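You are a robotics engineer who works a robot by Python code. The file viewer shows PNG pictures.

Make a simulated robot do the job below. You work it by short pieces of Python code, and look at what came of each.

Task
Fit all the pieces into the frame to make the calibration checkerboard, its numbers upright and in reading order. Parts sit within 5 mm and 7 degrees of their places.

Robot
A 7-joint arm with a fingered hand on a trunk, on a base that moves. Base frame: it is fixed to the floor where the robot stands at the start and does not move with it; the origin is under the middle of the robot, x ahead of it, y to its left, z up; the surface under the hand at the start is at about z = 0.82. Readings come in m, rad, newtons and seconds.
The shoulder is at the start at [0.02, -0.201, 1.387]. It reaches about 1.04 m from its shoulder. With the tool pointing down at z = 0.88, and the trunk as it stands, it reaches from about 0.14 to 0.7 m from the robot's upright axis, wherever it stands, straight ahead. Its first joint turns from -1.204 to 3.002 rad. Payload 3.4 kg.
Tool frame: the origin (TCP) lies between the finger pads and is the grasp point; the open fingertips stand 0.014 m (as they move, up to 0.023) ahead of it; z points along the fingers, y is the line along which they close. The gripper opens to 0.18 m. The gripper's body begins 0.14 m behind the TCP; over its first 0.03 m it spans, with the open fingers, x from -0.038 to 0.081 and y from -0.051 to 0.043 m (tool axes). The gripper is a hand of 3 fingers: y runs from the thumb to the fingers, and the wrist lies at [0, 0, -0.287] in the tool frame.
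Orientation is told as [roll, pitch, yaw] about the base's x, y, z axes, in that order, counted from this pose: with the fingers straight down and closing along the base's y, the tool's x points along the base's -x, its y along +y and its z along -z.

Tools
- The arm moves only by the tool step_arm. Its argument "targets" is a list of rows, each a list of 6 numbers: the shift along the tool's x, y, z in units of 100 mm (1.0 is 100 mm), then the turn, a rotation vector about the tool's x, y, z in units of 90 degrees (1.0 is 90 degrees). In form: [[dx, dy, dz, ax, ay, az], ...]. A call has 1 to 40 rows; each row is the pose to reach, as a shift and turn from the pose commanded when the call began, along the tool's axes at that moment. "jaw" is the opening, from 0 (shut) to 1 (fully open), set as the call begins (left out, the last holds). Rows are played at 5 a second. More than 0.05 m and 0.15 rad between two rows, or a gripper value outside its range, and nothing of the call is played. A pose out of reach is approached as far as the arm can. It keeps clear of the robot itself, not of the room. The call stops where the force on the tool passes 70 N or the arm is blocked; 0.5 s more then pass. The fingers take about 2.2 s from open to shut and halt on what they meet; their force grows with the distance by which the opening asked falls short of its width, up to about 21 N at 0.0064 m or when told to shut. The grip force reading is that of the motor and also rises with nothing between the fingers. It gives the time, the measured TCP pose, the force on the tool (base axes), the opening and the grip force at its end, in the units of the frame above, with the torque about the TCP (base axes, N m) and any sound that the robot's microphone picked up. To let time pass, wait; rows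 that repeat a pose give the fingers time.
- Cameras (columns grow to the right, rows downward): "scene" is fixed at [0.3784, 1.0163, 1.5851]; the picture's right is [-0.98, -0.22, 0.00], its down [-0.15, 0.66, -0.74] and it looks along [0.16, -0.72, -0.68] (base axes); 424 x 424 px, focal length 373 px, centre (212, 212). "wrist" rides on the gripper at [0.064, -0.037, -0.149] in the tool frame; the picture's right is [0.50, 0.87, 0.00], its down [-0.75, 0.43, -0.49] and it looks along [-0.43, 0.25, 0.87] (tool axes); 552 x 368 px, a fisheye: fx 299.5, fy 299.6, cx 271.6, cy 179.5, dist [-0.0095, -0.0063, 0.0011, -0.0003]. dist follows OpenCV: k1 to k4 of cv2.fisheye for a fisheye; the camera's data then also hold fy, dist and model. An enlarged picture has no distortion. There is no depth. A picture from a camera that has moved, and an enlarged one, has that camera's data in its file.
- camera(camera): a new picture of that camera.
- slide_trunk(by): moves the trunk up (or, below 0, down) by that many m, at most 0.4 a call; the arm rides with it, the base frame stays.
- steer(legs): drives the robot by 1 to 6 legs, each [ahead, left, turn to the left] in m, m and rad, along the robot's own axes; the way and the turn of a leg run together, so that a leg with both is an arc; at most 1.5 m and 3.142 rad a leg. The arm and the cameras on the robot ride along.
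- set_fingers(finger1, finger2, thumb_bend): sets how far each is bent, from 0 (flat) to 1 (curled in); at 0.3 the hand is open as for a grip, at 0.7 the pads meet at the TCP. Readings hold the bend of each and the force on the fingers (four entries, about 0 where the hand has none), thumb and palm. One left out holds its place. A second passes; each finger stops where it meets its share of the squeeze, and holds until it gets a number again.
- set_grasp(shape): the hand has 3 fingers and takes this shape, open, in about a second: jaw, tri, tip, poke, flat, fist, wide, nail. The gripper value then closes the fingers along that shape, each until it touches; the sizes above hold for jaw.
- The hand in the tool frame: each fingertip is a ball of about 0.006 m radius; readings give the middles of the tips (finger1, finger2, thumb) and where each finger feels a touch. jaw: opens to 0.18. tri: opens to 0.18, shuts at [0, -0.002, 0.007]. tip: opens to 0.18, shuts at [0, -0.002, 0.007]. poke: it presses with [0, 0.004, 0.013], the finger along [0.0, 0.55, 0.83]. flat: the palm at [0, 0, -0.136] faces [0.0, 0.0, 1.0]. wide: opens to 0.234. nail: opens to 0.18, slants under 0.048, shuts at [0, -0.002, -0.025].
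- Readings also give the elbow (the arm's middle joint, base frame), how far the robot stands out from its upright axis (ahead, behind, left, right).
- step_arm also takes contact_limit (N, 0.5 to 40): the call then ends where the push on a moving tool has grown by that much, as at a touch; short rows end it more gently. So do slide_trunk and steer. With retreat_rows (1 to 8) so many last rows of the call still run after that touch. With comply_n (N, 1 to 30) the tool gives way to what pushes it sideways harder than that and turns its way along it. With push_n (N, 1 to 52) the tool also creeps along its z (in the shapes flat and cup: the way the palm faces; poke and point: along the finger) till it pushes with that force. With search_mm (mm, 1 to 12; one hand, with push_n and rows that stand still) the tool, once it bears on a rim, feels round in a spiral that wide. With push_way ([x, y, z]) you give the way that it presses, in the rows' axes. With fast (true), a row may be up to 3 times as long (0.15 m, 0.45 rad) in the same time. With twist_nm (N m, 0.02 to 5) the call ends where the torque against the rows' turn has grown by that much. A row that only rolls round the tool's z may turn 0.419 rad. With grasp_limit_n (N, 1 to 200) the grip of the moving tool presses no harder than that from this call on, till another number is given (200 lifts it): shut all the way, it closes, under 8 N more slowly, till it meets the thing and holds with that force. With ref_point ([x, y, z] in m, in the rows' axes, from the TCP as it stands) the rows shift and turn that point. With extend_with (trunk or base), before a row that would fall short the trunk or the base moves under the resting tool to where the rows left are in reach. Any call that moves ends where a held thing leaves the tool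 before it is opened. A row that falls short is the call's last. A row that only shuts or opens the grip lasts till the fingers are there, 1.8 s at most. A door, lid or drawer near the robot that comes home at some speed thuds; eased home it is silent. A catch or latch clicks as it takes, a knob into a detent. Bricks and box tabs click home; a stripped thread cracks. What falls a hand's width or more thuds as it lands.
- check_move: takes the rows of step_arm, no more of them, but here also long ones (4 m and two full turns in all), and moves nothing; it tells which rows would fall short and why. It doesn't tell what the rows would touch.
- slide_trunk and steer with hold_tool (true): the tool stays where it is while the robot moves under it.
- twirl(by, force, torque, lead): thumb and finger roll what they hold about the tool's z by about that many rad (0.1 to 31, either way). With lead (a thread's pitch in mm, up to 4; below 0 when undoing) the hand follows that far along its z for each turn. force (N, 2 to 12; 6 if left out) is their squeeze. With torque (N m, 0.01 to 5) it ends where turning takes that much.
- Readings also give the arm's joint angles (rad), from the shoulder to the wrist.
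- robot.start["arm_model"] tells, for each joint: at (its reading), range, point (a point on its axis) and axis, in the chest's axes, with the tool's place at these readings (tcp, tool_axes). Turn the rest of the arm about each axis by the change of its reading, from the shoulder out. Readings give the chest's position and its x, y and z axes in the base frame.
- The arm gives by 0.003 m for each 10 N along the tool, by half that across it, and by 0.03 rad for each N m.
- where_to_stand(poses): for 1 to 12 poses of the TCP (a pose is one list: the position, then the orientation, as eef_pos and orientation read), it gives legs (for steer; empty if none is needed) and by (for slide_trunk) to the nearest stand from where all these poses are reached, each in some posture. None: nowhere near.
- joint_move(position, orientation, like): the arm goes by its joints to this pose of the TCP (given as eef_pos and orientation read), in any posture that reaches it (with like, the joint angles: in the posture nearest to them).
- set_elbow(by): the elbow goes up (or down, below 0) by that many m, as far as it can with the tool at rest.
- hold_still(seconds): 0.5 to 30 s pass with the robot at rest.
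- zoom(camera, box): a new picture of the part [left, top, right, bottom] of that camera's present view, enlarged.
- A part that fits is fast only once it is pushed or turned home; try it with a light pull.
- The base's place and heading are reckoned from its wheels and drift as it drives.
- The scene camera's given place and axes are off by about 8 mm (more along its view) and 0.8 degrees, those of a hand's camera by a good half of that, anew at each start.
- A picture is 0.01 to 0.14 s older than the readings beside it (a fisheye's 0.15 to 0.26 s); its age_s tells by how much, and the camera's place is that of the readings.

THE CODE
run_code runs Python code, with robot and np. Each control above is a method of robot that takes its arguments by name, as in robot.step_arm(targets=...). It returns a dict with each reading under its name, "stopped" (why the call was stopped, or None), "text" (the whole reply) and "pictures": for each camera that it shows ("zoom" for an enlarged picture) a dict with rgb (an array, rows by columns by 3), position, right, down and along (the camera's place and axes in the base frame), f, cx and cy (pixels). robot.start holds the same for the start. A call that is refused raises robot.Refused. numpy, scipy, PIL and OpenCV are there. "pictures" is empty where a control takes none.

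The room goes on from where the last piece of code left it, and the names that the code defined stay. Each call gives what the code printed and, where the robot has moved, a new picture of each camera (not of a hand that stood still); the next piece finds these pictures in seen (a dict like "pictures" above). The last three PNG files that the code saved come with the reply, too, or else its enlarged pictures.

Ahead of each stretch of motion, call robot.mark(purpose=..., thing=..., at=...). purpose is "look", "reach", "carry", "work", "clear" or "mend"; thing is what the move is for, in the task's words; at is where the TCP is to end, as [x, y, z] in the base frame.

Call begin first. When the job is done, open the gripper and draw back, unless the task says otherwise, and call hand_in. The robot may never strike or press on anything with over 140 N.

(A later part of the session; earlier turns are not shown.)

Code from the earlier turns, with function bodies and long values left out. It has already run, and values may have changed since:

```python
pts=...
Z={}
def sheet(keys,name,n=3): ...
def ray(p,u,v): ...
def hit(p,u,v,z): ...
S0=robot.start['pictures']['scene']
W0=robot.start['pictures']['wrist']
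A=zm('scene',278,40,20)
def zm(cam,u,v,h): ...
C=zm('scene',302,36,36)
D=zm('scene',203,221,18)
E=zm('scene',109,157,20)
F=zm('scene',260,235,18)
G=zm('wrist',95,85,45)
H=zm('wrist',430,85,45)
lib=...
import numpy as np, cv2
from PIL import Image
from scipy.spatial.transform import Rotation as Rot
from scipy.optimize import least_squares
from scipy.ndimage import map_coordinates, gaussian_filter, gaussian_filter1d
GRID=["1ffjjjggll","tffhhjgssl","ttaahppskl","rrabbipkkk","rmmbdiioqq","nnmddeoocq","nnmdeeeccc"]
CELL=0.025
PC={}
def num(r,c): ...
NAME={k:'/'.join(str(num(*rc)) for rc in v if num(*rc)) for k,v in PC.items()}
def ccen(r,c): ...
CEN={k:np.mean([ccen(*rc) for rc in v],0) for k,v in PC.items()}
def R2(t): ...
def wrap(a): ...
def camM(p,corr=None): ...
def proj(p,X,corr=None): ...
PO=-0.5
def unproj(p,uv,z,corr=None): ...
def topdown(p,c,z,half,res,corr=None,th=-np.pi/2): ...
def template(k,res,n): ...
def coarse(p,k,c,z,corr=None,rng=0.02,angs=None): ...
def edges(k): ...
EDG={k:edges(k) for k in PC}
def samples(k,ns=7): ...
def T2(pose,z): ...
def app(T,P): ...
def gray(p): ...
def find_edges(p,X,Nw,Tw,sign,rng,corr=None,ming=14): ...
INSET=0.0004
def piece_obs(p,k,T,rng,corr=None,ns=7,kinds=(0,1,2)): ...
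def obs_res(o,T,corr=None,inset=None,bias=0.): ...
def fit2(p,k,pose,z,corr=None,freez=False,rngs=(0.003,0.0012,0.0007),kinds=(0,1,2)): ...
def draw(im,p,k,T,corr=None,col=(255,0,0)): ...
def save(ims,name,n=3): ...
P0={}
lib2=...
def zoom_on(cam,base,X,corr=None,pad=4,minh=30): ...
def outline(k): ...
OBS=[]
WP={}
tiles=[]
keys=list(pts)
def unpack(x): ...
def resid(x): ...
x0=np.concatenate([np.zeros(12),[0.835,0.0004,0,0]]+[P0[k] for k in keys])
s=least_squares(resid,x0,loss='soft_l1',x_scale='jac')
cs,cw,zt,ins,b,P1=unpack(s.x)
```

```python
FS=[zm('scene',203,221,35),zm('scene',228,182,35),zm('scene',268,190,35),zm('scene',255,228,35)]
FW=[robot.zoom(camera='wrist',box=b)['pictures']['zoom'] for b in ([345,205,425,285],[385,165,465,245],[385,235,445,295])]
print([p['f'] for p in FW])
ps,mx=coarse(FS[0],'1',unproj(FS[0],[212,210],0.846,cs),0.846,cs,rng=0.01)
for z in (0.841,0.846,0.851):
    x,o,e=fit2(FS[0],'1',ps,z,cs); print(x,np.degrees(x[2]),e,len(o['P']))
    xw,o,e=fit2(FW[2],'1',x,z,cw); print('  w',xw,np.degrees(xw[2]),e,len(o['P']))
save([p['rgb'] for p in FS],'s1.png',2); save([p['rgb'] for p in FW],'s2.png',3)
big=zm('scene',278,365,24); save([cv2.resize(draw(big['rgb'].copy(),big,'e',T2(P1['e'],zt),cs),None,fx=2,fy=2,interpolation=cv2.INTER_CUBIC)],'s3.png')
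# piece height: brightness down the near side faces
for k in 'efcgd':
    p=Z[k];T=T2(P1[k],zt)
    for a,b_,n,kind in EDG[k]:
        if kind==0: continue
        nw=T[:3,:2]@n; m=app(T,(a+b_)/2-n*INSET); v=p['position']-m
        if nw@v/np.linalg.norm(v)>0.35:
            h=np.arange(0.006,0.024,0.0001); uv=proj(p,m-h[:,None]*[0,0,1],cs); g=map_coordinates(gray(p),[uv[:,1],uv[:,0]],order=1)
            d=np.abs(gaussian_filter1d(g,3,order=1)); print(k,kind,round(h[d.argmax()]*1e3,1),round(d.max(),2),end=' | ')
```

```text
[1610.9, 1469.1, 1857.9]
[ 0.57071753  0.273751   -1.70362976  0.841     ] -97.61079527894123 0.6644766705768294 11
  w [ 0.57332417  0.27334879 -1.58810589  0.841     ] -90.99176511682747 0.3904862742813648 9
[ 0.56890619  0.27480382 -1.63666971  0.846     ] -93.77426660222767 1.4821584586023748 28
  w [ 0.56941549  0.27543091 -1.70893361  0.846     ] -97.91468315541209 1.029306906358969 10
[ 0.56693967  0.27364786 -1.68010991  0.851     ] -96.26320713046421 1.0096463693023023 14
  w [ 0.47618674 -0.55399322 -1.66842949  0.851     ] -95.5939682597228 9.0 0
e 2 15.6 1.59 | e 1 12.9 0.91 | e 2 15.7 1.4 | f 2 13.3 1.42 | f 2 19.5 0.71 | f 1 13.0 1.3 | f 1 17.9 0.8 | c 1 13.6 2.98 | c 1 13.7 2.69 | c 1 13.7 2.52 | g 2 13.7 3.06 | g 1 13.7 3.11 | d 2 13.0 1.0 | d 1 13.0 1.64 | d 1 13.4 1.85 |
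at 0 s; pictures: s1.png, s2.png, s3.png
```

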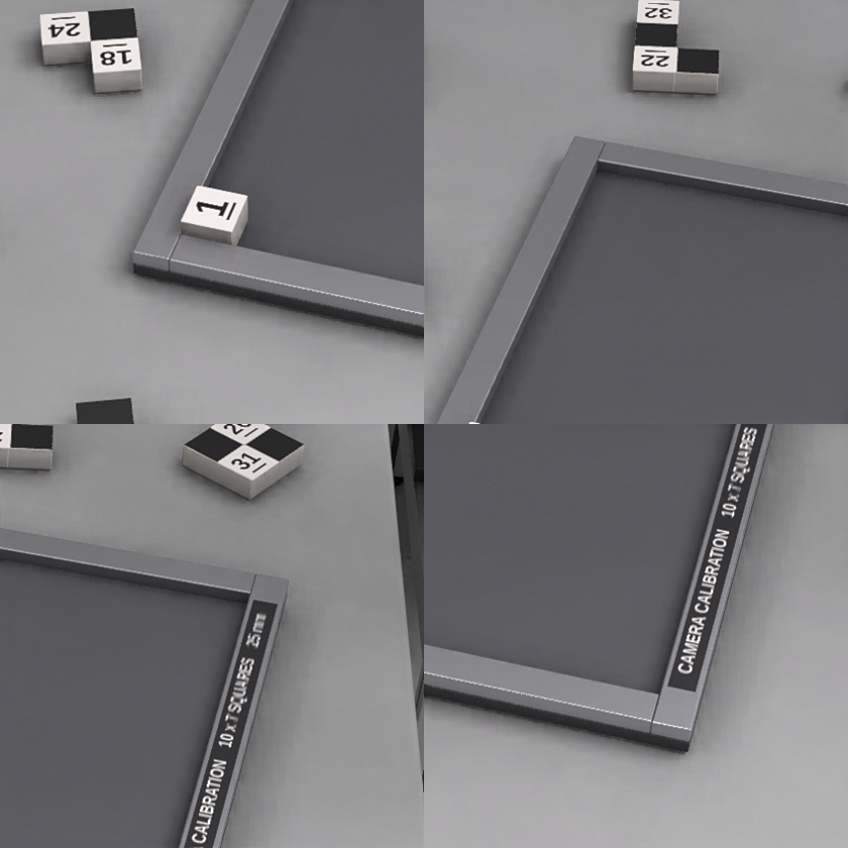

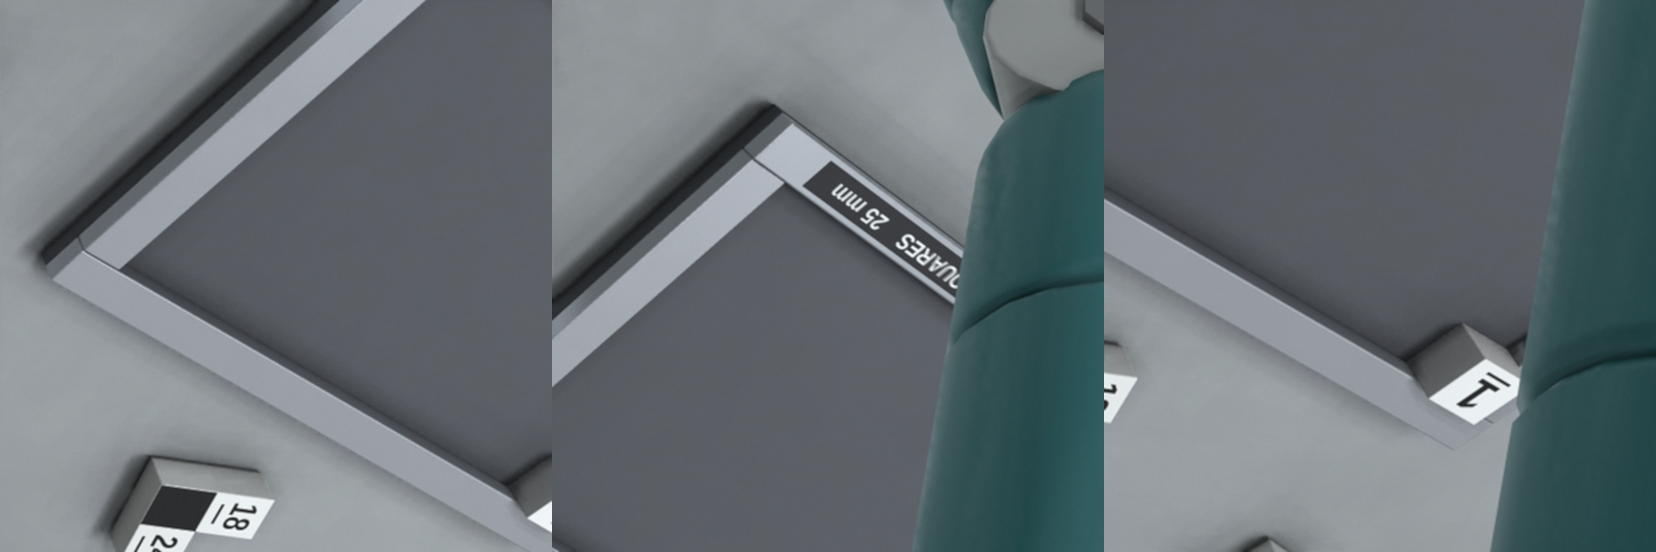

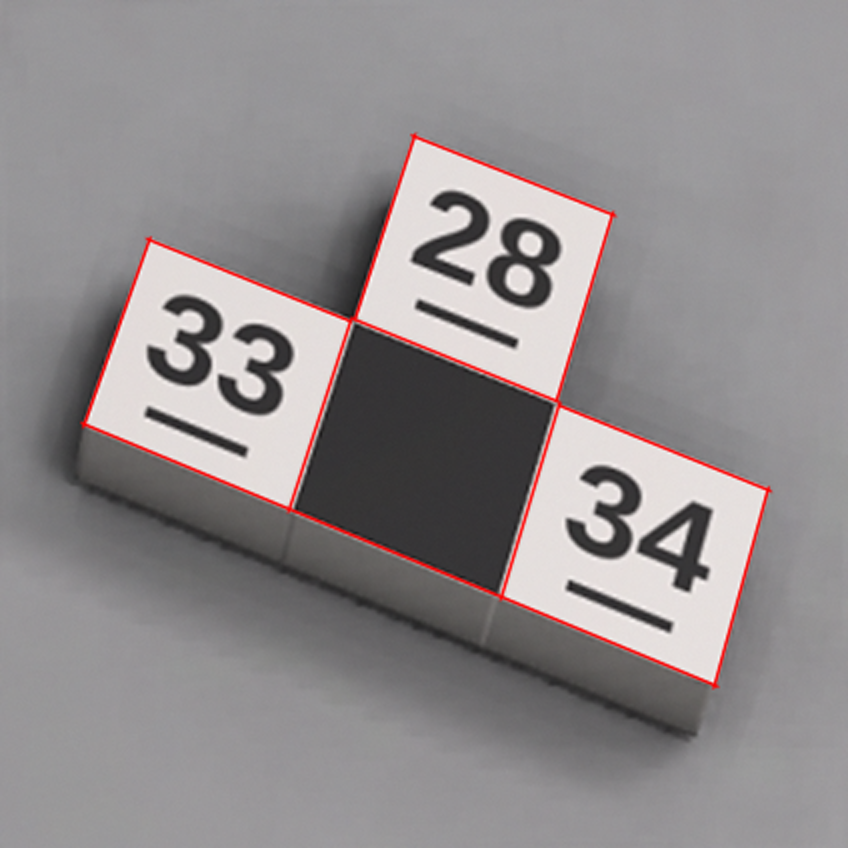

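```python
def side_view(p,k,T,corr,e,res=0.0001):
    a,b_,n,kind=e; t=(b_-a)/CELL
    s=np.arange(-0.006,0.031,res); h=np.arange(-0.004,0.021,res)
    S_,H_=np.meshgrid(s,h); P=app(T,a-n*INSET+S_[...,None]*t)-H_[...,None]*np.array([0,0,1])
    uv=proj(p,P,corr).astype(np.float32); im=cv2.remap(p['rgb'],uv[...,0],uv[...,1],cv2.INTER_CUBIC)
    for hh in (0,10,15,20): cv2.line(im,(0,int((hh+4)*1e-3/res)),(20,int((hh+4)*1e-3/res)),(255,0,0))
    return im
tiles=[]
for k,p,cr in [('c',Z['c'],cs),('g',Z['g'],cs),('e',Z['e'],cs),('l',WP['l'],cw),('t',WP['t'],cw),('m',WP['m'],cw)]:
    x,o,e=fit2(p,k,P1[k],zt,cr); T=T2(x,zt); L=[]
    for e in EDG[k]:
        if e[3]==0: continue
        v=p['position']-app(T,(e[0]+e[1])/2); L.append(((T[:3,:2]@e[2])@v/np.linalg.norm(v),e))
    L.sort(key=lambda a:-a[0]); tiles+= [side_view(p,k,T,cr,L[0][1]),side_view(p,k,T,cr,L[1][1])]
save([np.clip((t.astype(float)-40)*1.6,0,255).astype(np.uint8) for t in tiles],'s1.png',3)
# frame corners picked by eye (rim top)
for z in (0.838,0.841):
    print('z',z)
    for nm,p,cr,uv in [('TLout',FS[0],cs,(134,253)),('TRout',FS[1],cs,(575-424,136)),('TRin',FS[1],cs,(599-424,161)),('BRin',FS[2],cs,(251,592-424)),('BRout',FS[2],cs,(289,580-424)),('BLin',FS[3],cs,(660-424,694-424)),('BLout',FS[3],cs,(692-424,729-424)),
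       ('wTRin',FW[0],cw,(121,268)),('wTRout',FW[0],cw,(52,278)),('wBRin',FW[1],cw,(785-552,182)),('wBRout',FW[1],cw,(793-552,123)),('wTLout',FW[2],cw,(1454-1104,449))]:
        print(nm,unproj(p,uv,z,cr).round(4))
```

```text
z 0.838
TLout [0.6003 0.3042 0.838 ]
TRout [0.5805 0.0167 0.838 ]
TRin [0.563  0.0363 0.838 ]
BRin [0.3877 0.0469 0.838 ]
BRout [0.3688 0.032  0.838 ]
BLin [0.4056 0.2993 0.838 ]
BLout [0.3889 0.3175 0.838 ]
wTRin [0.5644 0.044  0.838 ]
wTRout [0.5815 0.0248 0.838 ]
wBRin [0.3889 0.0559 0.838 ]
wBRout [0.3698 0.0398 0.838 ]
wTLout [0.6023 0.3125 0.838 ]
z 0.841
TLout [0.5994 0.307  0.841 ]
TRout [0.5797 0.0207 0.841 ]
TRin [0.5622 0.0402 0.841 ]
BRin [0.3877 0.0508 0.841 ]
BRout [0.3689 0.036  0.841 ]
BLin [0.4055 0.3022 0.841 ]
BLout [0.3889 0.3203 0.841 ]
wTRin [0.5626 0.0414 0.841 ]
wTRout [0.5796 0.0223 0.841 ]
wBRin [0.3883 0.0532 0.841 ]
wBRout [0.3693 0.0372 0.841 ]
wTLout [0.6003 0.3081 0.841 ]
at 0 s; pictures: s1.png
```

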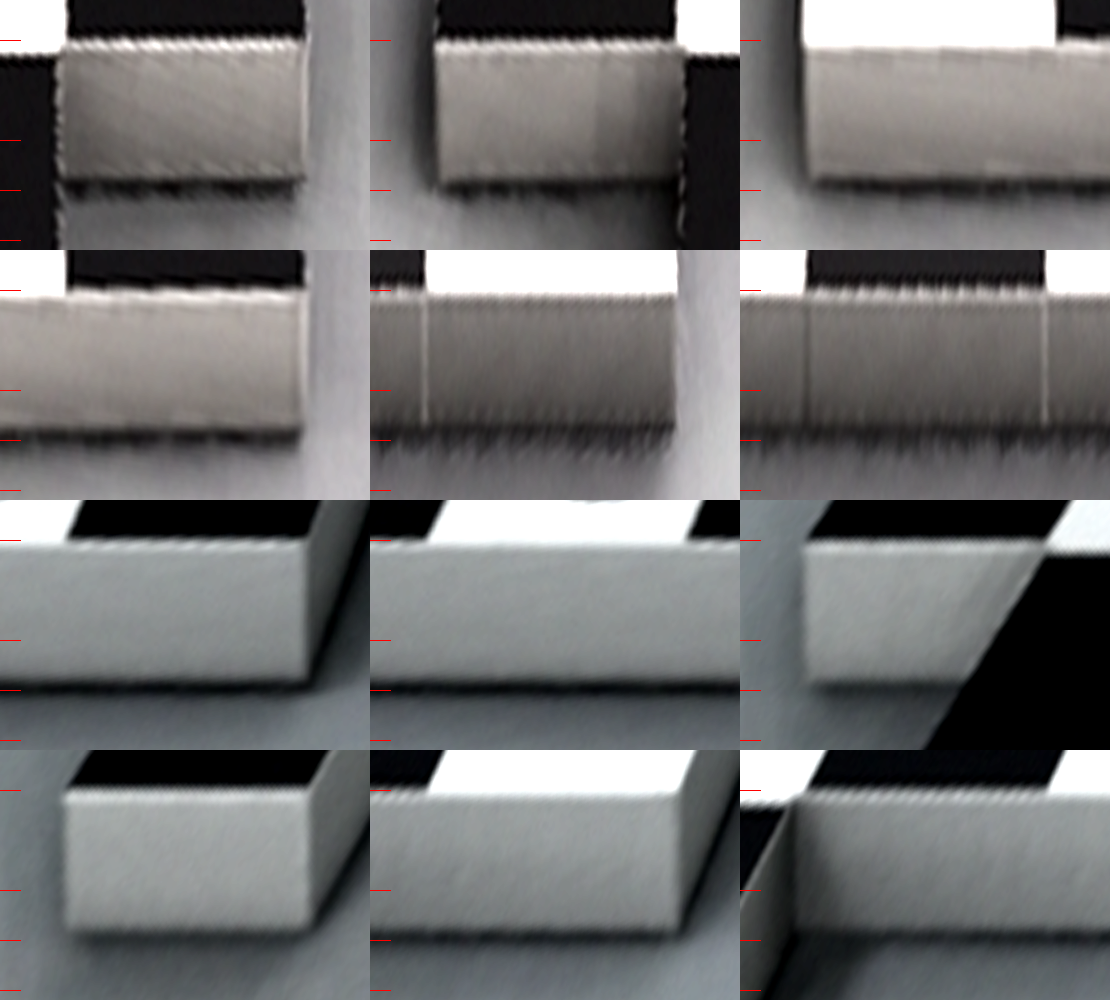

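```python
AM=robot.start['arm_model']
pt=np.array(AM['point']);ax=np.array(AM['axis']);ax/=np.linalg.norm(ax,axis=1)[:,None];q0=np.array(AM['at']);QR=np.array(AM['range'])
def fk(q):
    T=np.eye(4);pts_=[];axs=[]
    for i in range(7):
        pts_.append(T[:3,:3]@pt[i]+T[:3,3]);axs.append(T[:3,:3]@ax[i])
        R=Rot.from_rotvec(ax[i]*(q[i]-q0[i])).as_matrix();M=np.eye(4);M[:3,:3]=R;M[:3,3]=pt[i]-R@pt[i];T=T@M
    M=np.eye(4);M[:3,:3]=Rot.from_matrix(np.array(AM['tool_axes']).T).as_matrix();M[:3,3]=AM['tcp']
    return T@M,np.array(pts_),np.array(axs)
for q4 in (0.035,0.3,0.6,0.9,2.13,2.5):
    q=q0.copy();q[3]=q4;T,P,A_=fk(q);print(q4,np.linalg.norm(P[5]-P[1]).round(3))
print(np.linalg.norm(pt[3]-pt[1]),np.linalg.norm(pt[5]-pt[3]))
zt0=zt-0.016
print('front edge',[unproj(S0,uv,zt0,cs).round(3) for uv in [(293,104),(306,250),(322,420)]])
print('far edge',[unproj(S0,uv,zt0,cs).round(3) for uv in [(140,100),(0,345)]])
for b_,h_ in [((144,139),[(125,84),(148,76),(136,80)]),((79,280),[(49,200),(60,228),(55,212)])]:
    B=unproj(S0,b_,zt0+0.012,cs); print('post',B.round(3))
    zs=np.arange(0.85,1.3,0.002); uv=proj(S0,np.c_[np.tile(B[:2],(len(zs),1)),zs],cs); j=np.argmin(np.linalg.norm(uv-h_[2],axis=1)); print(zs[j],uv[j],[unproj(S0,h,zs[j],cs).round(3) for h in h_])
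zs=np.arange(0,1.3,0.1); print(np.c_[zs,proj(S0,np.c_[0*zs,0*zs,zs],cs)].round(1))
A=zm('scene',355,300,70);B=robot.zoom(camera='wrist',box=[20,0,260,130])['pictures']['zoom'];C=robot.zoom(camera='wrist',box=[280,0,520,160])['pictures']['zoom']
D=zm('scene',136,105,50);E=zm('scene',70,245,60)
save([A['rgb'],D['rgb'],E['rgb']],'s1.png');save([B['rgb'],C['rgb']],'s2.png')
for grp in ['pqrstonmlijk','abcdefgh','k']:
    poses=[[P1[k][0],P1[k][1],0.85,0,0,0] for k in grp][:10]+[[0.41,0.28,0.86,0,0,0],[0.55,0.06,0.86,0,0,0]]
    print(grp,robot.where_to_stand(poses=poses)['text'])
```

```text
0.035 0.743
0.3 0.734
0.6 0.709
0.9 0.668
2.13 0.359
2.5 0.234
0.38614859834006904 0.3570310630743493
front edge [array([ 0.36 , -0.538,  0.825]), array([0.275, 0.306, 0.825]), array([0.23 , 0.729, 0.825])]
far edge [array([ 1.025, -0.427,  0.825]), array([0.912, 0.728, 0.825])]
post [ 0.888 -0.108  0.837]
1.064 [135.71832495  80.01452693] [array([ 0.911, -0.071,  1.064]), array([ 0.859, -0.148,  1.064]), array([ 0.887, -0.108,  1.064])]
post [0.82  0.54  0.837]
1.064 [ 52.47515022 212.86523228] [array([0.848, 0.505, 1.064]), array([0.782, 0.576, 1.064]), array([0.816, 0.536, 1.064])]
[[0.000e+00 3.372e+02 3.282e+02]
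 [1.000e-01 3.424e+02 3.166e+02]
 [2.000e-01 3.480e+02 3.041e+02]
 [3.000e-01 3.540e+02 2.905e+02]
 [4.000e-01 3.606e+02 2.756e+02]
 [5.000e-01 3.679e+02 2.593e+02]
 [6.000e-01 3.759e+02 2.413e+02]
 [7.000e-01 3.848e+02 2.214e+02]
 [8.000e-01 3.946e+02 1.992e+02]
 [9.000e-01 4.057e+02 1.744e+02]
 [1.000e+00 4.182e+02 1.464e+02]
 [1.100e+00 4.323e+02 1.145e+02]
 [1.200e+00 4.486e+02 7.800e+01]]
pqrstonmlijk legs: [[0.15, 0.075, 0.0]]
by: -0.1
abcdefgh legs: [[0.15, 0.6, 0.0], [0.0, 0.0, 0.524]]
by: 0.0
k legs: [[0.225, 0.0, 0.0], [0.0, 0.0, 0.524]]
by: -0.2
at 0 s; pictures: scene, wrist, s1.png, s2.png
```

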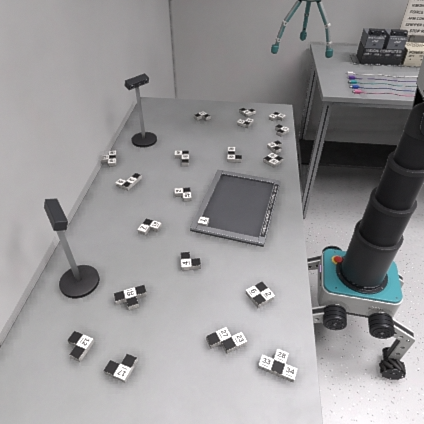

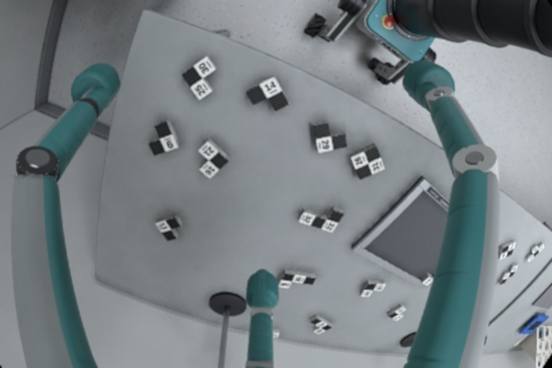

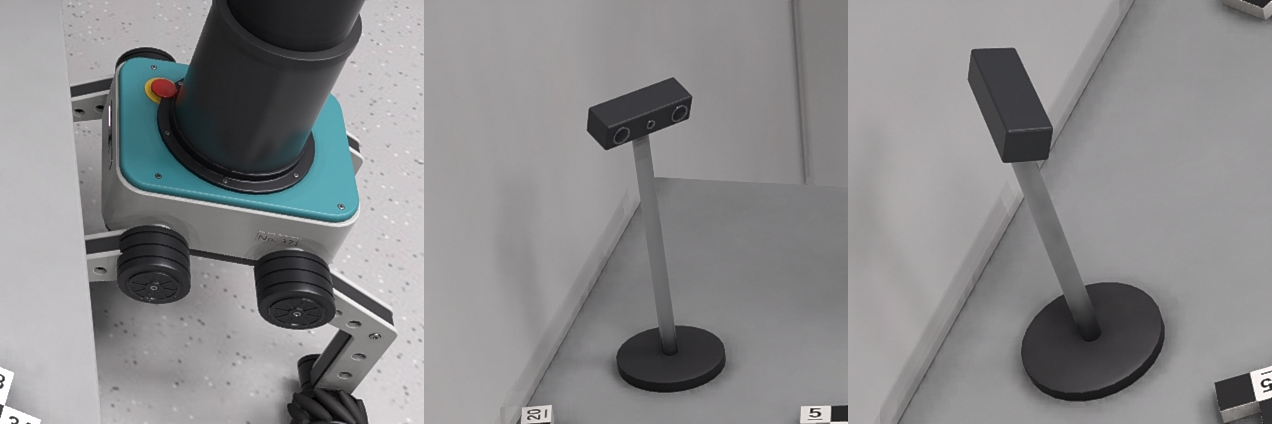

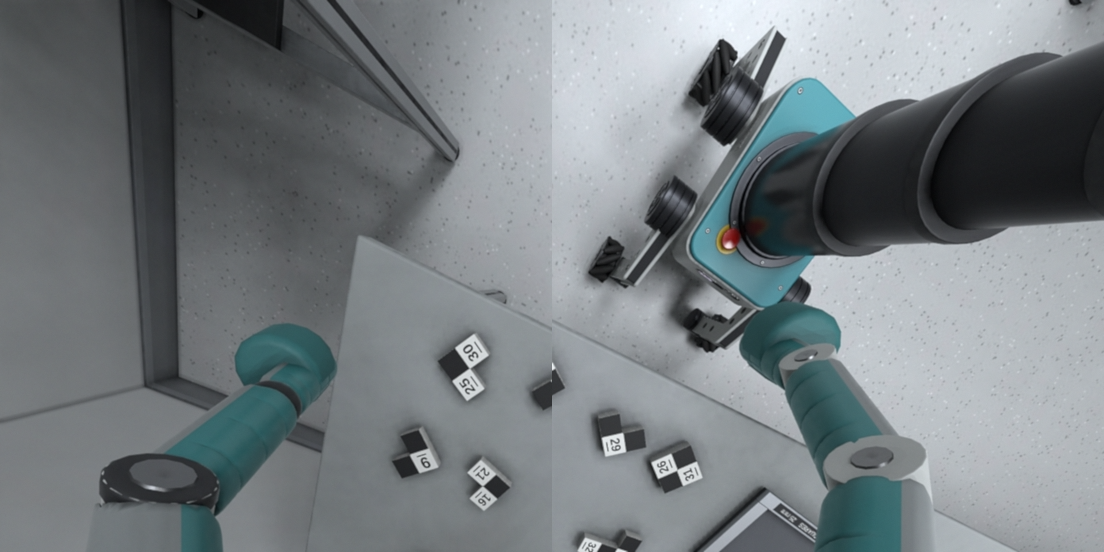

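```python
lib3=r'''
R0=np.diag([-1.,1,-1])
def poseT(pos,ori):
    T=np.eye(4); T[:3,:3]=Rot.from_euler('xyz',ori).as_matrix()@R0; T[:3,3]=pos; return T
def yawof(T): return float(np.arctan2(-T[1,0],-T[0,0]))
def trap(u,a=0.25):
    u=np.clip(u,0,1); v=1/(1-a)
    return np.where(u<a,v*u*u/(2*a),np.where(u>1-a,1-v*(1-u)**2/(2*a),v*(u-a/2)))
def sm(u): u=np.clip(u,0,1); return u*u*(3-2*u)
def rows_of(Ts,base):
    out=[]
    for T in Ts:
        D=np.linalg.inv(base)@T; rv=Rot.from_matrix(D[:3,:3]).as_rotvec()
        if out:
            prev=np.array(out[-1][3:])*np.pi/2; a=np.linalg.norm(rv)
            if a>2.0:
                alt=rv/a*(a-2*np.pi)
                if np.linalg.norm(alt-prev)<np.linalg.norm(rv-prev): rv=alt
        out.append([float(v) for v in np.r_[D[:3,3]*10,rv/(np.pi/2)]])
    return out
class St: pass
def show(r,more=False):
    print('t',r['time_s'],'stop',r['stopped'],'pos',r['eef_pos'],r['orientation'],'F',r['ft_force'],'open',r['opening'],'ff',r['finger forces'][:3]+r['finger forces'][4:5],'q',np.round(r['joint angles'],2).tolist())
    if more: print(r['text'])
def play(Ts,**kw):
    r=robot.step_arm(targets=rows_of(Ts,ST.cmd),**kw)
    ST.r=r; ST.meas=poseT(r['eef_pos'],r['orientation'])
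    if r['stopped']: ST.cmd=ST.meas.copy()
    else: ST.cmd=Ts[-1].copy()
    if r['pictures']: ST.pics=r['pictures']
    ST.log.append((ST.cmd.copy(),ST.meas.copy(),r['stopped'],r['opening'],r['fingertips'],r['bend'],r['time_s']))
    return r
def arc(pos,dyaw,ztop,T0=None,lead=1.5,vmax=0.044,wmax=0.14,final=0.0):
    """rise to ztop, cross over while turning by dyaw, sink to pos; the three run into each other"""
    T0=ST.cmd if T0 is None else T0; p0=T0[:3,3]; y0=yawof(T0); pos=np.asarray(pos,float)
    e0=Rot.from_matrix(T0[:3,:3]@R0).as_euler('xyz')
    d=np.linalg.norm(pos[:2]-p0[:2]); n=max(d/vmax,abs(dyaw)/wmax)+2.5; n=max(n,4.)
    up=ztop-p0[2]; dn=ztop-pos[2]
    nu=max(2.5,abs(up)/0.022*1.5) if abs(up)>0.002 else 1e-6; nd=max(3.5,abs(dn)/0.016*1.5) if abs(dn)>0.002 else 1e-6
    t1=lead if up>0.002 else 0.
    t2=t1+n; tb=max(t2-min(nd*0.5,2.),nu) if dn>0.002 else t2; Tt=max(t2,tb+nd,nu); N=int(np.ceil(Tt-1e-3)); Ts=[]
    for i in range(1,N+1):
        t=i*Tt/N; s=float(trap((t-t1)/n,min(0.5,2.5/n)))
        z=p0[2]+up*sm(t/nu)-dn*sm((t-tb)/nd)
        if i==N: z=pos[2]
        Ts.append(poseT([*(p0[:2]+(pos[:2]-p0[:2])*s),z],[e0[0]*(1-s),e0[1]*(1-s),y0+dyaw*s]))
    return Ts
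def line(T1,n,T0=None,ease=True):
    T0=ST.cmd if T0 is None else T0; rv=Rot.from_matrix(T1[:3,:3]@T0[:3,:3].T).as_rotvec(); Ts=[]
    for i in range(1,n+1):
        s=float(sm(i/n)) if ease else i/n; T=np.eye(4); T[:3,:3]=Rot.from_rotvec(rv*s).as_matrix()@T0[:3,:3]; T[:3,3]=T0[:3,3]+(T1[:3,3]-T0[:3,3])*s; Ts.append(T)
    return Ts
# distance from a point to a piece (piece axes, about its centroid)
def sdist(k,Q,ins=0.0004):
    Q=np.asarray(Q,float); S=set(PC[k]); d=np.full(Q.shape[:-1],9.)
    for (r,c) in PC[k]:
        q=np.abs(Q-(ccen(r,c)-CEN[k]))-CELL/2; d=np.minimum(d,np.linalg.norm(np.maximum(q,0),axis=-1)+np.minimum(q.max(-1),0))
    return d+ins
def radii(k,g,ball=0.006):
    rs=np.arange(0.06,0.004,-0.0001); out=[]
    for j in range(3):
        a=g[2]+j*2*np.pi/3; d=sdist(k,g[:2]+rs[:,None]*[np.cos(a),np.sin(a)]); out.append(rs[np.argmax(d<ball)])
    return np.array(out)
'''
open('lib3.py','w').write(lib3); exec(lib3)
ST=St(); ST.log=[]; ST.r=robot.start; ST.meas=poseT(robot.start['eef_pos'],robot.start['orientation']); ST.cmd=ST.meas.copy(); ST.pics=robot.start['pictures']
# grips: TCP in the piece's axes and the direction of one finger
def corner(r,c): return np.array([c*CELL,-r*CELL])
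GR={}
for k,cells in PC.items():
    if len(cells)==3:
        rs=[r for r,c in cells];cs_=[c for r,c in cells];r0,c0=min(rs),min(cs_)
        miss=[(r,c) for r in(r0,r0+1) for c in(c0,c0+1) if (r,c) not in cells][0]
        cc=corner(r0+1,c0+1); d=ccen(*miss)-cc; d/=np.linalg.norm(d)
        GR[k]=np.r_[cc-d*0.0138-CEN[k],np.arctan2(d[1],d[0])]
for k in GR: print(k,radii(k,GR[k]).round(4),end=' ')
def grip_pose(k,pose):
    return pose[:2]+R2(pose[2])@GR[k][:2], pose[2]+GR[k][2]+np.pi/2
xy,psi=grip_pose('p',P1['p']); psi=wrap(psi-2*np.pi/3); print(xy,np.degrees(psi))
Ts=arc([*xy,zt+0.05],psi-yawof(ST.cmd),ST.cmd[2,3]); 
Ts=line(poseT([*xy,zt+0.05],[0,0,psi]),10)
print(robot.check_move(targets=rows_of(Ts,ST.cmd))['text'])
robot.mark(purpose='reach',thing='piece 14',at=[*xy,zt+0.05])
r=play(Ts,jaw=0.29); show(r,True)
```

```text
g [0.0217 0.0215 0.0215] t [0.0217 0.0215 0.0215] h [0.0217 0.0215 0.0215] s [0.0217 0.0215 0.0215] a [0.0217 0.0215 0.0215] p [0.0217 0.0215 0.0215] r [0.0217 0.0215 0.0215] b [0.0217 0.0215 0.0215] i [0.0217 0.0215 0.0215] o [0.0217 0.0215 0.0215] q [0.0217 0.0215 0.0215] [ 0.38511643 -0.29472211] -15.474343293370652
every row is in reach
fingertips at the last pose, as now bent (base frame): [[0.317, -0.225, 0.885], [0.477, -0.269, 0.886], [0.358, -0.386, 0.886]]
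t 3.4 stop None pos [0.384, -0.2948, 0.8931] [0.0, 0.0, -0.27] F [0.0, -0.3, 1.0] open 0.0531 ff [0.1, 0.0, 0.1, 0.1] q [-1.15, 2.31, 0.36, 1.92, -1.58, 0.65, 2.76]
time_s: 3.4
eef_pos: [0.384, -0.2948, 0.8931]
orientation: [0.0, 0.0, -0.27]
ft_force: [0.0, -0.3, 1.0]
moment: [-0.01, 0.01, 0.0]
opening: 0.0531
grip_force: 0.0
shape: jaw
bend: [0.59, 0.59, 0.58]
finger forces: [0.1, 0.0, 0.1, 0.1, 0.1, 0.0]
fingertips: [[0.0284, 0.0164, 0.007], [-0.0269, 0.0163, 0.0075], [0.0, -0.0332, 0.0066]]
joint angles: [-1.154, 2.311, 0.36, 1.918, -1.58, 0.648, 2.759]
elbow: [0.276, -0.4736, 1.4677]
joints allow a turn about the tool's z of: [0.349, -5.76]
trunk travel left (down, up): [-0.493, 0.05]
robot x, y, heading: [-0.0015, -0.0057, -0.004]
stands out: [0.497, 0.256, 0.236, 0.571]
chest position: [0.0039, -0.0069, 1.3868]
chest axes: [[1.0, 0.0, -0.0039], [0.0, 1.0, 0.0049], [0.0039, -0.0049, 1.0]]
at 3 s; pictures: scene, wrist
```

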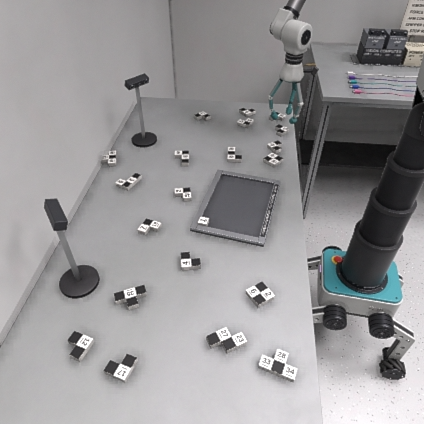

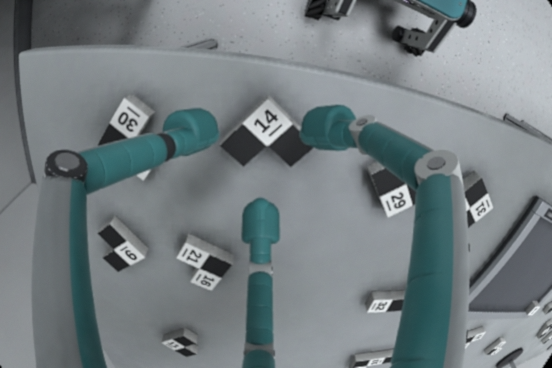

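```python
lib4=r'''
INB=0.0005; INSET=0.0004; BIAS={'scene':0.3,'wrist':0.3}
def edges(k):
    E=[]; S=set(PC[k])
    for (r,c) in PC[k]:
        q=ccen(r,c)-CEN[k]; w=num(r,c) is not None
        for dr,dc in((0,1),(0,-1),(1,0),(-1,0)):
            n=np.array([dc,-dr],float); t=np.array([-n[1],n[0]]); m=q+n*CELL/2
            if (r+dr,c+dc) in S:
                if not w: E.append((m-t*CELL/2,m+t*CELL/2,n,0))
            else: E.append((m-t*CELL/2,m+t*CELL/2,n,2 if w else 1))
    return E
EDG={k:edges(k) for k in PC}
PAR=np.array([0.0005,0.0005,0.0004])   # inset of: inner black edge, outer black edge, outer white edge
def piece_obs(p,k,T,rng,corr=None,ns=7,kinds=(0,1,2)):
    P,N,K=samples(k,ns); m=np.isin(K,kinds); P,N,K=P[m],N[m],K[m]
    X=app(T,P-N*PAR[K][:,None]); Nw=N@T[:3,:2].T; Tw=np.stack([-N[:,1],N[:,0]],1)@T[:3,:2].T
    uv,n,sc,st=find_edges(p,X,Nw,Tw,np.where(K==2,-1,1),rng,corr)
    ok=~np.isnan(uv[:,0])
    return dict(p=p,k=k,P=P[ok],N=N[ok],K=K[ok],uv=uv[ok],n=n[ok],sc=sc[ok],st=st[ok])
def obs_res(o,T,corr=None,par=None,bias=0.):
    par=PAR if par is None else par
    X=app(T,o['P']-o['N']*par[o['K']][:,None])
    return np.sum((proj(o['p'],X,corr)-o['uv'])*o['n'],1)+bias*np.where(o['K']==2,1,-1)
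def draw(im,p,k,T,corr=None,col=(255,0,0)):
    for a,b,n,kind in EDG[k]:
        uv=proj(p,app(T,np.array([a,b])-n*PAR[kind]),corr)
        if np.abs(uv).max()<5000: cv2.line(im,tuple(np.round(uv[0]*16).astype(int).tolist()),tuple(np.round(uv[1]*16).astype(int).tolist()),col,1,cv2.LINE_AA,4)
    return im
'''
open('lib4.py','w').write(lib4); exec(lib4)
OBS=[]
for k in pts:
    x,o,e=fit2(Z[k],k,P1[k],zt,cs,freez=True,rngs=(0.0015,0.001)); o['cam']='scene'; o['view']=-1; OBS.append(o)
for k in WP:
    x,o,e=fit2(WP[k],k,P1[k],zt,cw,freez=True,rngs=(0.0015,0.001)); o['cam']='wrist'; o['view']=0; OBS.append(o)
W1=ST.pics['wrist']; tiles=[]; WP1={}
for k in 'pqrstonm':
    p=zoom_on('wrist',W1,app(T2(P1[k],zt),outline(k)),cw,pad=14,minh=40); WP1[k]=p
    ps,mx=coarse(p,k,P1[k],zt,cw,rng=0.012,angs=np.degrees(P1[k][2])+np.arange(-2,3,2))
    x,o,e=fit2(p,k,ps,zt,cw,freez=True); o['cam']='wrist'; o['view']=1
    if len(o['P'])>20 and e<1.2: OBS.append(o)
    print(k,p['f'],round(mx,2),((x[:2]-P1[k][:2])*1e3).round(1),np.degrees(x[2]-P1[k][2]).round(2),x[3].round(4),len(o['P']),round(e,2))
    tiles.append(draw(p['rgb'].copy(),p,k,T2(x,x[3]),cw))
save(tiles[:4],'s1.png',2)
def unpack(x): return x[:6],x[6:12],x[12],x[13:16],x[16:18],{k:x[18+3*i:21+3*i] for i,k in enumerate(keys)}
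def resid(x):
    cs,cw,z,par,b,P=unpack(x); r=[]
    for o in OBS:
        w=o['cam']=='wrist'
        r.append(obs_res(o,T2(P[o['k']],z),cw if w else cs,par,b[int(w)])/0.4)
    r.append(cs/np.array([.005,.005,.008,.008,.008,.008])*3); r.append(cw/np.array([.003,.003,.004,.005,.005,.005])*3)
    return np.concatenate(r)
x0=np.concatenate([cs,cw,[zt],PAR,[0,0]]+[P1[k] for k in keys])
s=least_squares(resid,x0,loss='soft_l1',x_scale='jac')
cs2,cw2,zt2,par,b,P2=unpack(s.x)
print(cs2.round(4),cw2.round(4),zt2,par,b,np.median(np.abs(s.fun)))
for o in OBS:
    if o['view']>=0: print(o['view'],o['k'],np.median(np.abs(obs_res(o,T2(P2[o['k']],zt2),cw2,par,b[1]))).round(2),end=' | ')
print(P2['p'],P1['p'])
```

```text
p 1835.9 0.13 [  3.5 -12. ] -2.0 0.8412 2 9.0
q 1630.0 0.06 [-12.  12.] -2.0 0.8412 0 9.0
r 1915.6 0.0 [-12.  12.] -2.0 0.8412 0 9.0
s 1669.6 0.0 [-12.  12.] -2.0 0.8412 0 9.0
t 1676.4 0.0 [-12.  12.] -2.0 0.8412 0 9.0
o 1883.4 0.0 [12.   5.5] 2.0 0.8412 0 9.0
n 1775.2 0.0 [-12.  12.] -2.0 0.8412 0 9.0
m 1909.6 0.0 [-12.  12.] -2.0 0.8412 0 9.0
[-0.0014 -0.0028  0.0002 -0.0034  0.0022 -0.0002] [ 0.0005 -0.0004  0.0003 -0.0046  0.0133 -0.0089] 0.8410564142661947 [0.0003417  0.00036061 0.0003609 ] [0.30995619 0.30212517] 0.30116733156107106
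0 p 0.1 | 0 q 0.19 | 0 r 0.11 | 0 s 0.14 | 0 t 0.08 | 0 o 0.11 | 0 n 0.07 | 0 m 0.1 | 0 l 0.13 | 0 i 0.09 | 0 h 0.1 | [ 0.39267544 -0.2928156   2.60892144] [ 0.39277111 -0.29273881  2.60971503]
at 3 s; pictures: s1.png
```

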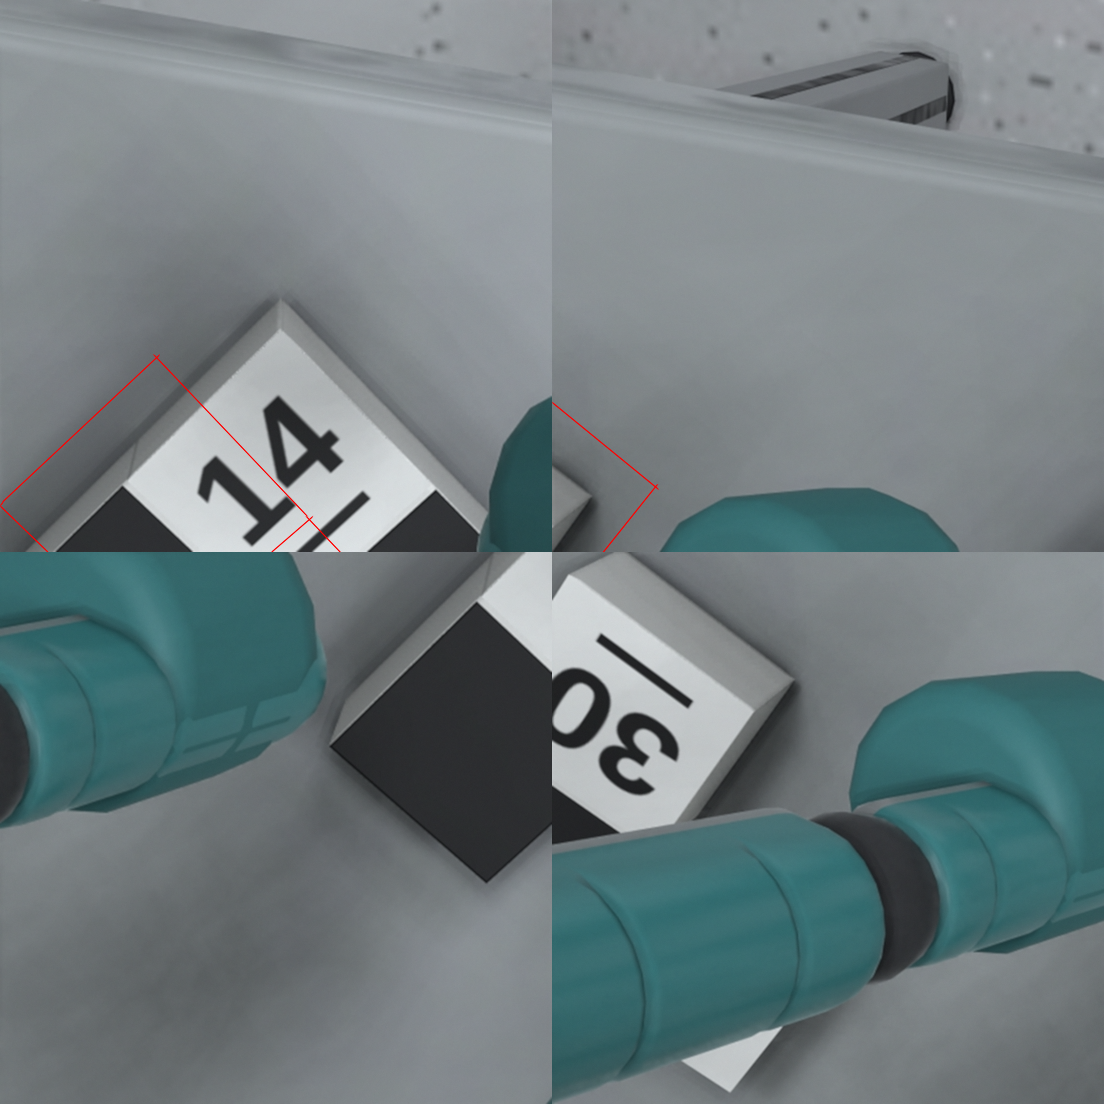

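```python
def cam(c='wrist'): return robot.camera(camera=c)['pictures'][c]
W1=cam(); tiles=[]; WP1={}
print({k:v for k,v in W1.items() if k!='rgb'})
for k in 'pqrstonm':
    p=zoom_on('wrist',W1,app(T2(P1[k],zt),outline(k)),cw,pad=14,minh=40); WP1[k]=p
    ps,mx=coarse(p,k,P1[k],zt,cw,rng=0.012,angs=np.degrees(P1[k][2])+np.arange(-2,3,2))
    x,o,e=fit2(p,k,ps,zt,cw,freez=True); o['cam']='wrist'; o['view']=1
    if len(o['P'])>20 and e<1.2: OBS.append(o)
    print(k,p['f'],round(mx,2),((x[:2]-P1[k][:2])*1e3).round(1),np.degrees(x[2]-P1[k][2]).round(2),x[3].round(4),len(o['P']),round(e,2))
    tiles.append(draw(p['rgb'].copy(),p,k,T2(x,x[3]),cw))
save([tiles[0],tiles[2]],'s1.png',2)
s=least_squares(resid,s.x,loss='soft_l1',x_scale='jac')
cs2,cw2,zt2,par,b,P2=unpack(s.x)
print(cs2.round(4),cw2.round(4),zt2,par,b,np.median(np.abs(s.fun)))
for o in OBS:
    if o['view']>=0: print(o['view'],o['k'],np.median(np.abs(obs_res(o,T2(P2[o['k']],zt2),cw2,par,b[1]))).round(2),end=' | ')
print(P2['p'],P1['p'])
```

```text
{'position': array([ 0.3118, -0.3119,  1.0424]), 'right': array([-2.513e-01,  9.680e-01, -1.000e-04]), 'down': array([0.8425, 0.2187, 0.4924]), 'along': array([ 0.4767,  0.1235, -0.8704]), 'f': 299.5, 'cx': 271.6, 'cy': 179.5, 'fy': 299.6, 'dist': array([-0.0095, -0.0063,  0.0011, -0.0003]), 'model': 'fisheye', 'age_s': 0.217}
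p 1259.5 0.19 [-4.   1.1] 0.09 0.8438 63 0.4
q 1230.6 0.21 [-4.   1.8] -0.15 0.8439 37 0.27
r 1651.8 0.81 [-4.3  1.1] -0.04 0.844 70 0.33
s 1356.3 0.91 [-3.9  1.8] -0.11 0.8435 70 0.32
t 1453.5 0.89 [-5.5  1.4] 0.02 0.8442 70 0.24
o 1394.5 0.2 [-3.4  1.3] -0.0 0.8432 41 0.2
n 1180.1 0.33 [-4.   0.3] 0.2 0.8442 52 0.31
m 1131.4 0.33 [-6.1 -1. ] -0.34 0.8455 39 0.42
[-0.0023 -0.0002 -0.0011 -0.0039  0.0003 -0.0018] [ 0.0099  0.0087  0.0052 -0.0047  0.0144 -0.0107] 0.8449779854891085 [0.00034237 0.00052018 0.00049964] [0.29914621 0.27691317] 0.43777659712282235
0 p 0.37 | 0 q 0.25 | 0 r 0.26 | 0 s 0.32 | 0 t 0.31 | 0 o 0.26 | 0 n 0.16 | 0 m 0.3 | 0 l 0.26 | 0 i 0.14 | 0 h 0.13 | 1 p 0.33 | 1 q 0.2 | 1 r 0.32 | 1 s 0.23 | 1 t 0.25 | 1 o 0.18 | 1 n 0.09 | 1 m 0.67 | [ 0.39611732 -0.27977874  2.61203042] [ 0.39277111 -0.29273881  2.60971503]
at 3 s; pictures: s1.png
```

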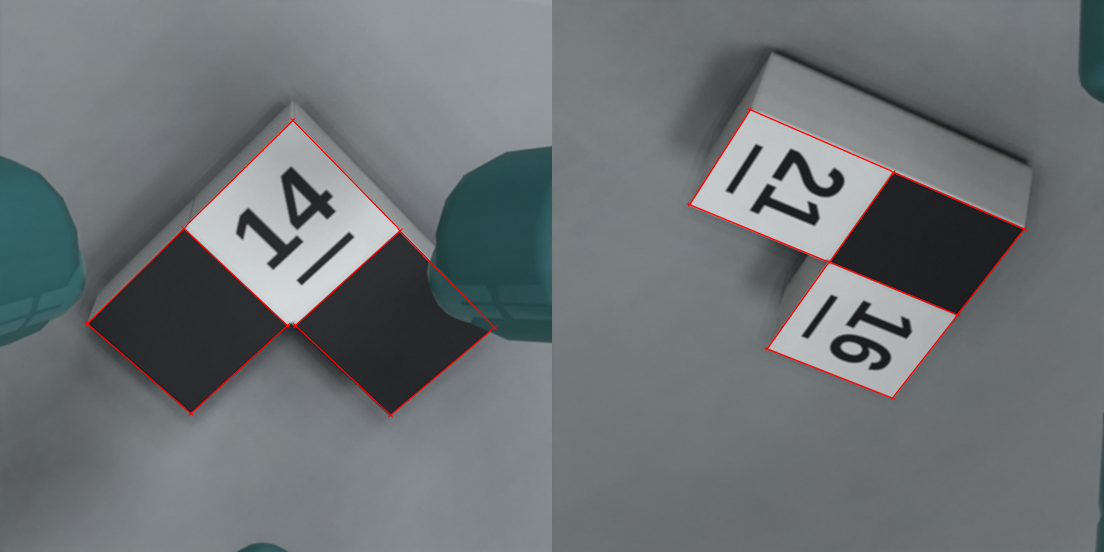

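```python
Rc,tc=camM(W1); Tm=poseT(ST.r['eef_pos'],ST.r['orientation'])
Tcam=np.eye(4);Tcam[:3,:3]=Rc;Tcam[:3,3]=tc
MOUNT=np.linalg.inv(Tm)@Tcam; print(MOUNT.round(4))
Rc0,tc0=camM(W0);Tc0=np.eye(4);Tc0[:3,:3]=Rc0;Tc0[:3,3]=tc0; print((np.linalg.inv(poseT(robot.start['eef_pos'],robot.start['orientation']))@Tc0).round(4))
def tips(op): 
    r=op/2+0.006; return np.array([[r*.866,r*.5,.007],[-r*.866,r*.5,.007],[0,-r,.007]])
def ball_outline(p,c,corr,rad=0.006):
    R,t=camM(p,corr); v=c-t; d=np.linalg.norm(v); v/=d; a=np.cross(v,[1,0,0]);a/=np.linalg.norm(a);b=np.cross(v,a);th=np.linspace(0,2*np.pi,60)
    return proj(p,c+rad*(np.cos(th)[:,None]*a+np.sin(th)[:,None]*b),corr)
TP=app(Tm,tips(0.0531)); TZ=[]; tiles=[]
cwt=np.array([0.0037,0,0,-0.0047,0.0140,-0.009])
for c in TP:
    u=proj(W1,c,cwt); p=zm('wrist',u[0],u[1],34); TZ.append(p); im=p['rgb'].copy()
    cv2.polylines(im,[np.round(ball_outline(p,c,cwt)).astype(np.int32)],True,(255,0,0),1); tiles.append(im); print(p['f'])
save(tiles,'s1.png')
S1=cam('scene'); u=proj(S1,Tm[:3,3],cs); p=zm('scene',u[0],u[1]+3,24); im=cv2.resize(p['rgb'],None,fx=2,fy=2,interpolation=cv2.INTER_CUBIC)
for c in TP: cv2.polylines(im,[np.round(ball_outline(p,c,cs)*2+.5).astype(np.int32)],True,(255,0,0),1)
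save([im],'s2.png'); SZ1=p
```

```text
[[ 5.003e-01 -7.536e-01 -4.264e-01  6.500e-02]
 [ 8.659e-01  4.355e-01  2.462e-01 -3.570e-02]
 [ 2.000e-04 -4.924e-01  8.704e-01 -1.493e-01]
 [ 0.000e+00  0.000e+00  0.000e+00  1.000e+00]]
[[ 0.4992 -0.7545 -0.4261  0.0634]
 [ 0.8665  0.4355  0.244  -0.0363]
 [ 0.0014 -0.491   0.8711 -0.1484]
 [ 0.      0.      0.      1.    ]]
2059.2
2059.2
2059.2
at 3 s; pictures: s1.png, s2.png
```

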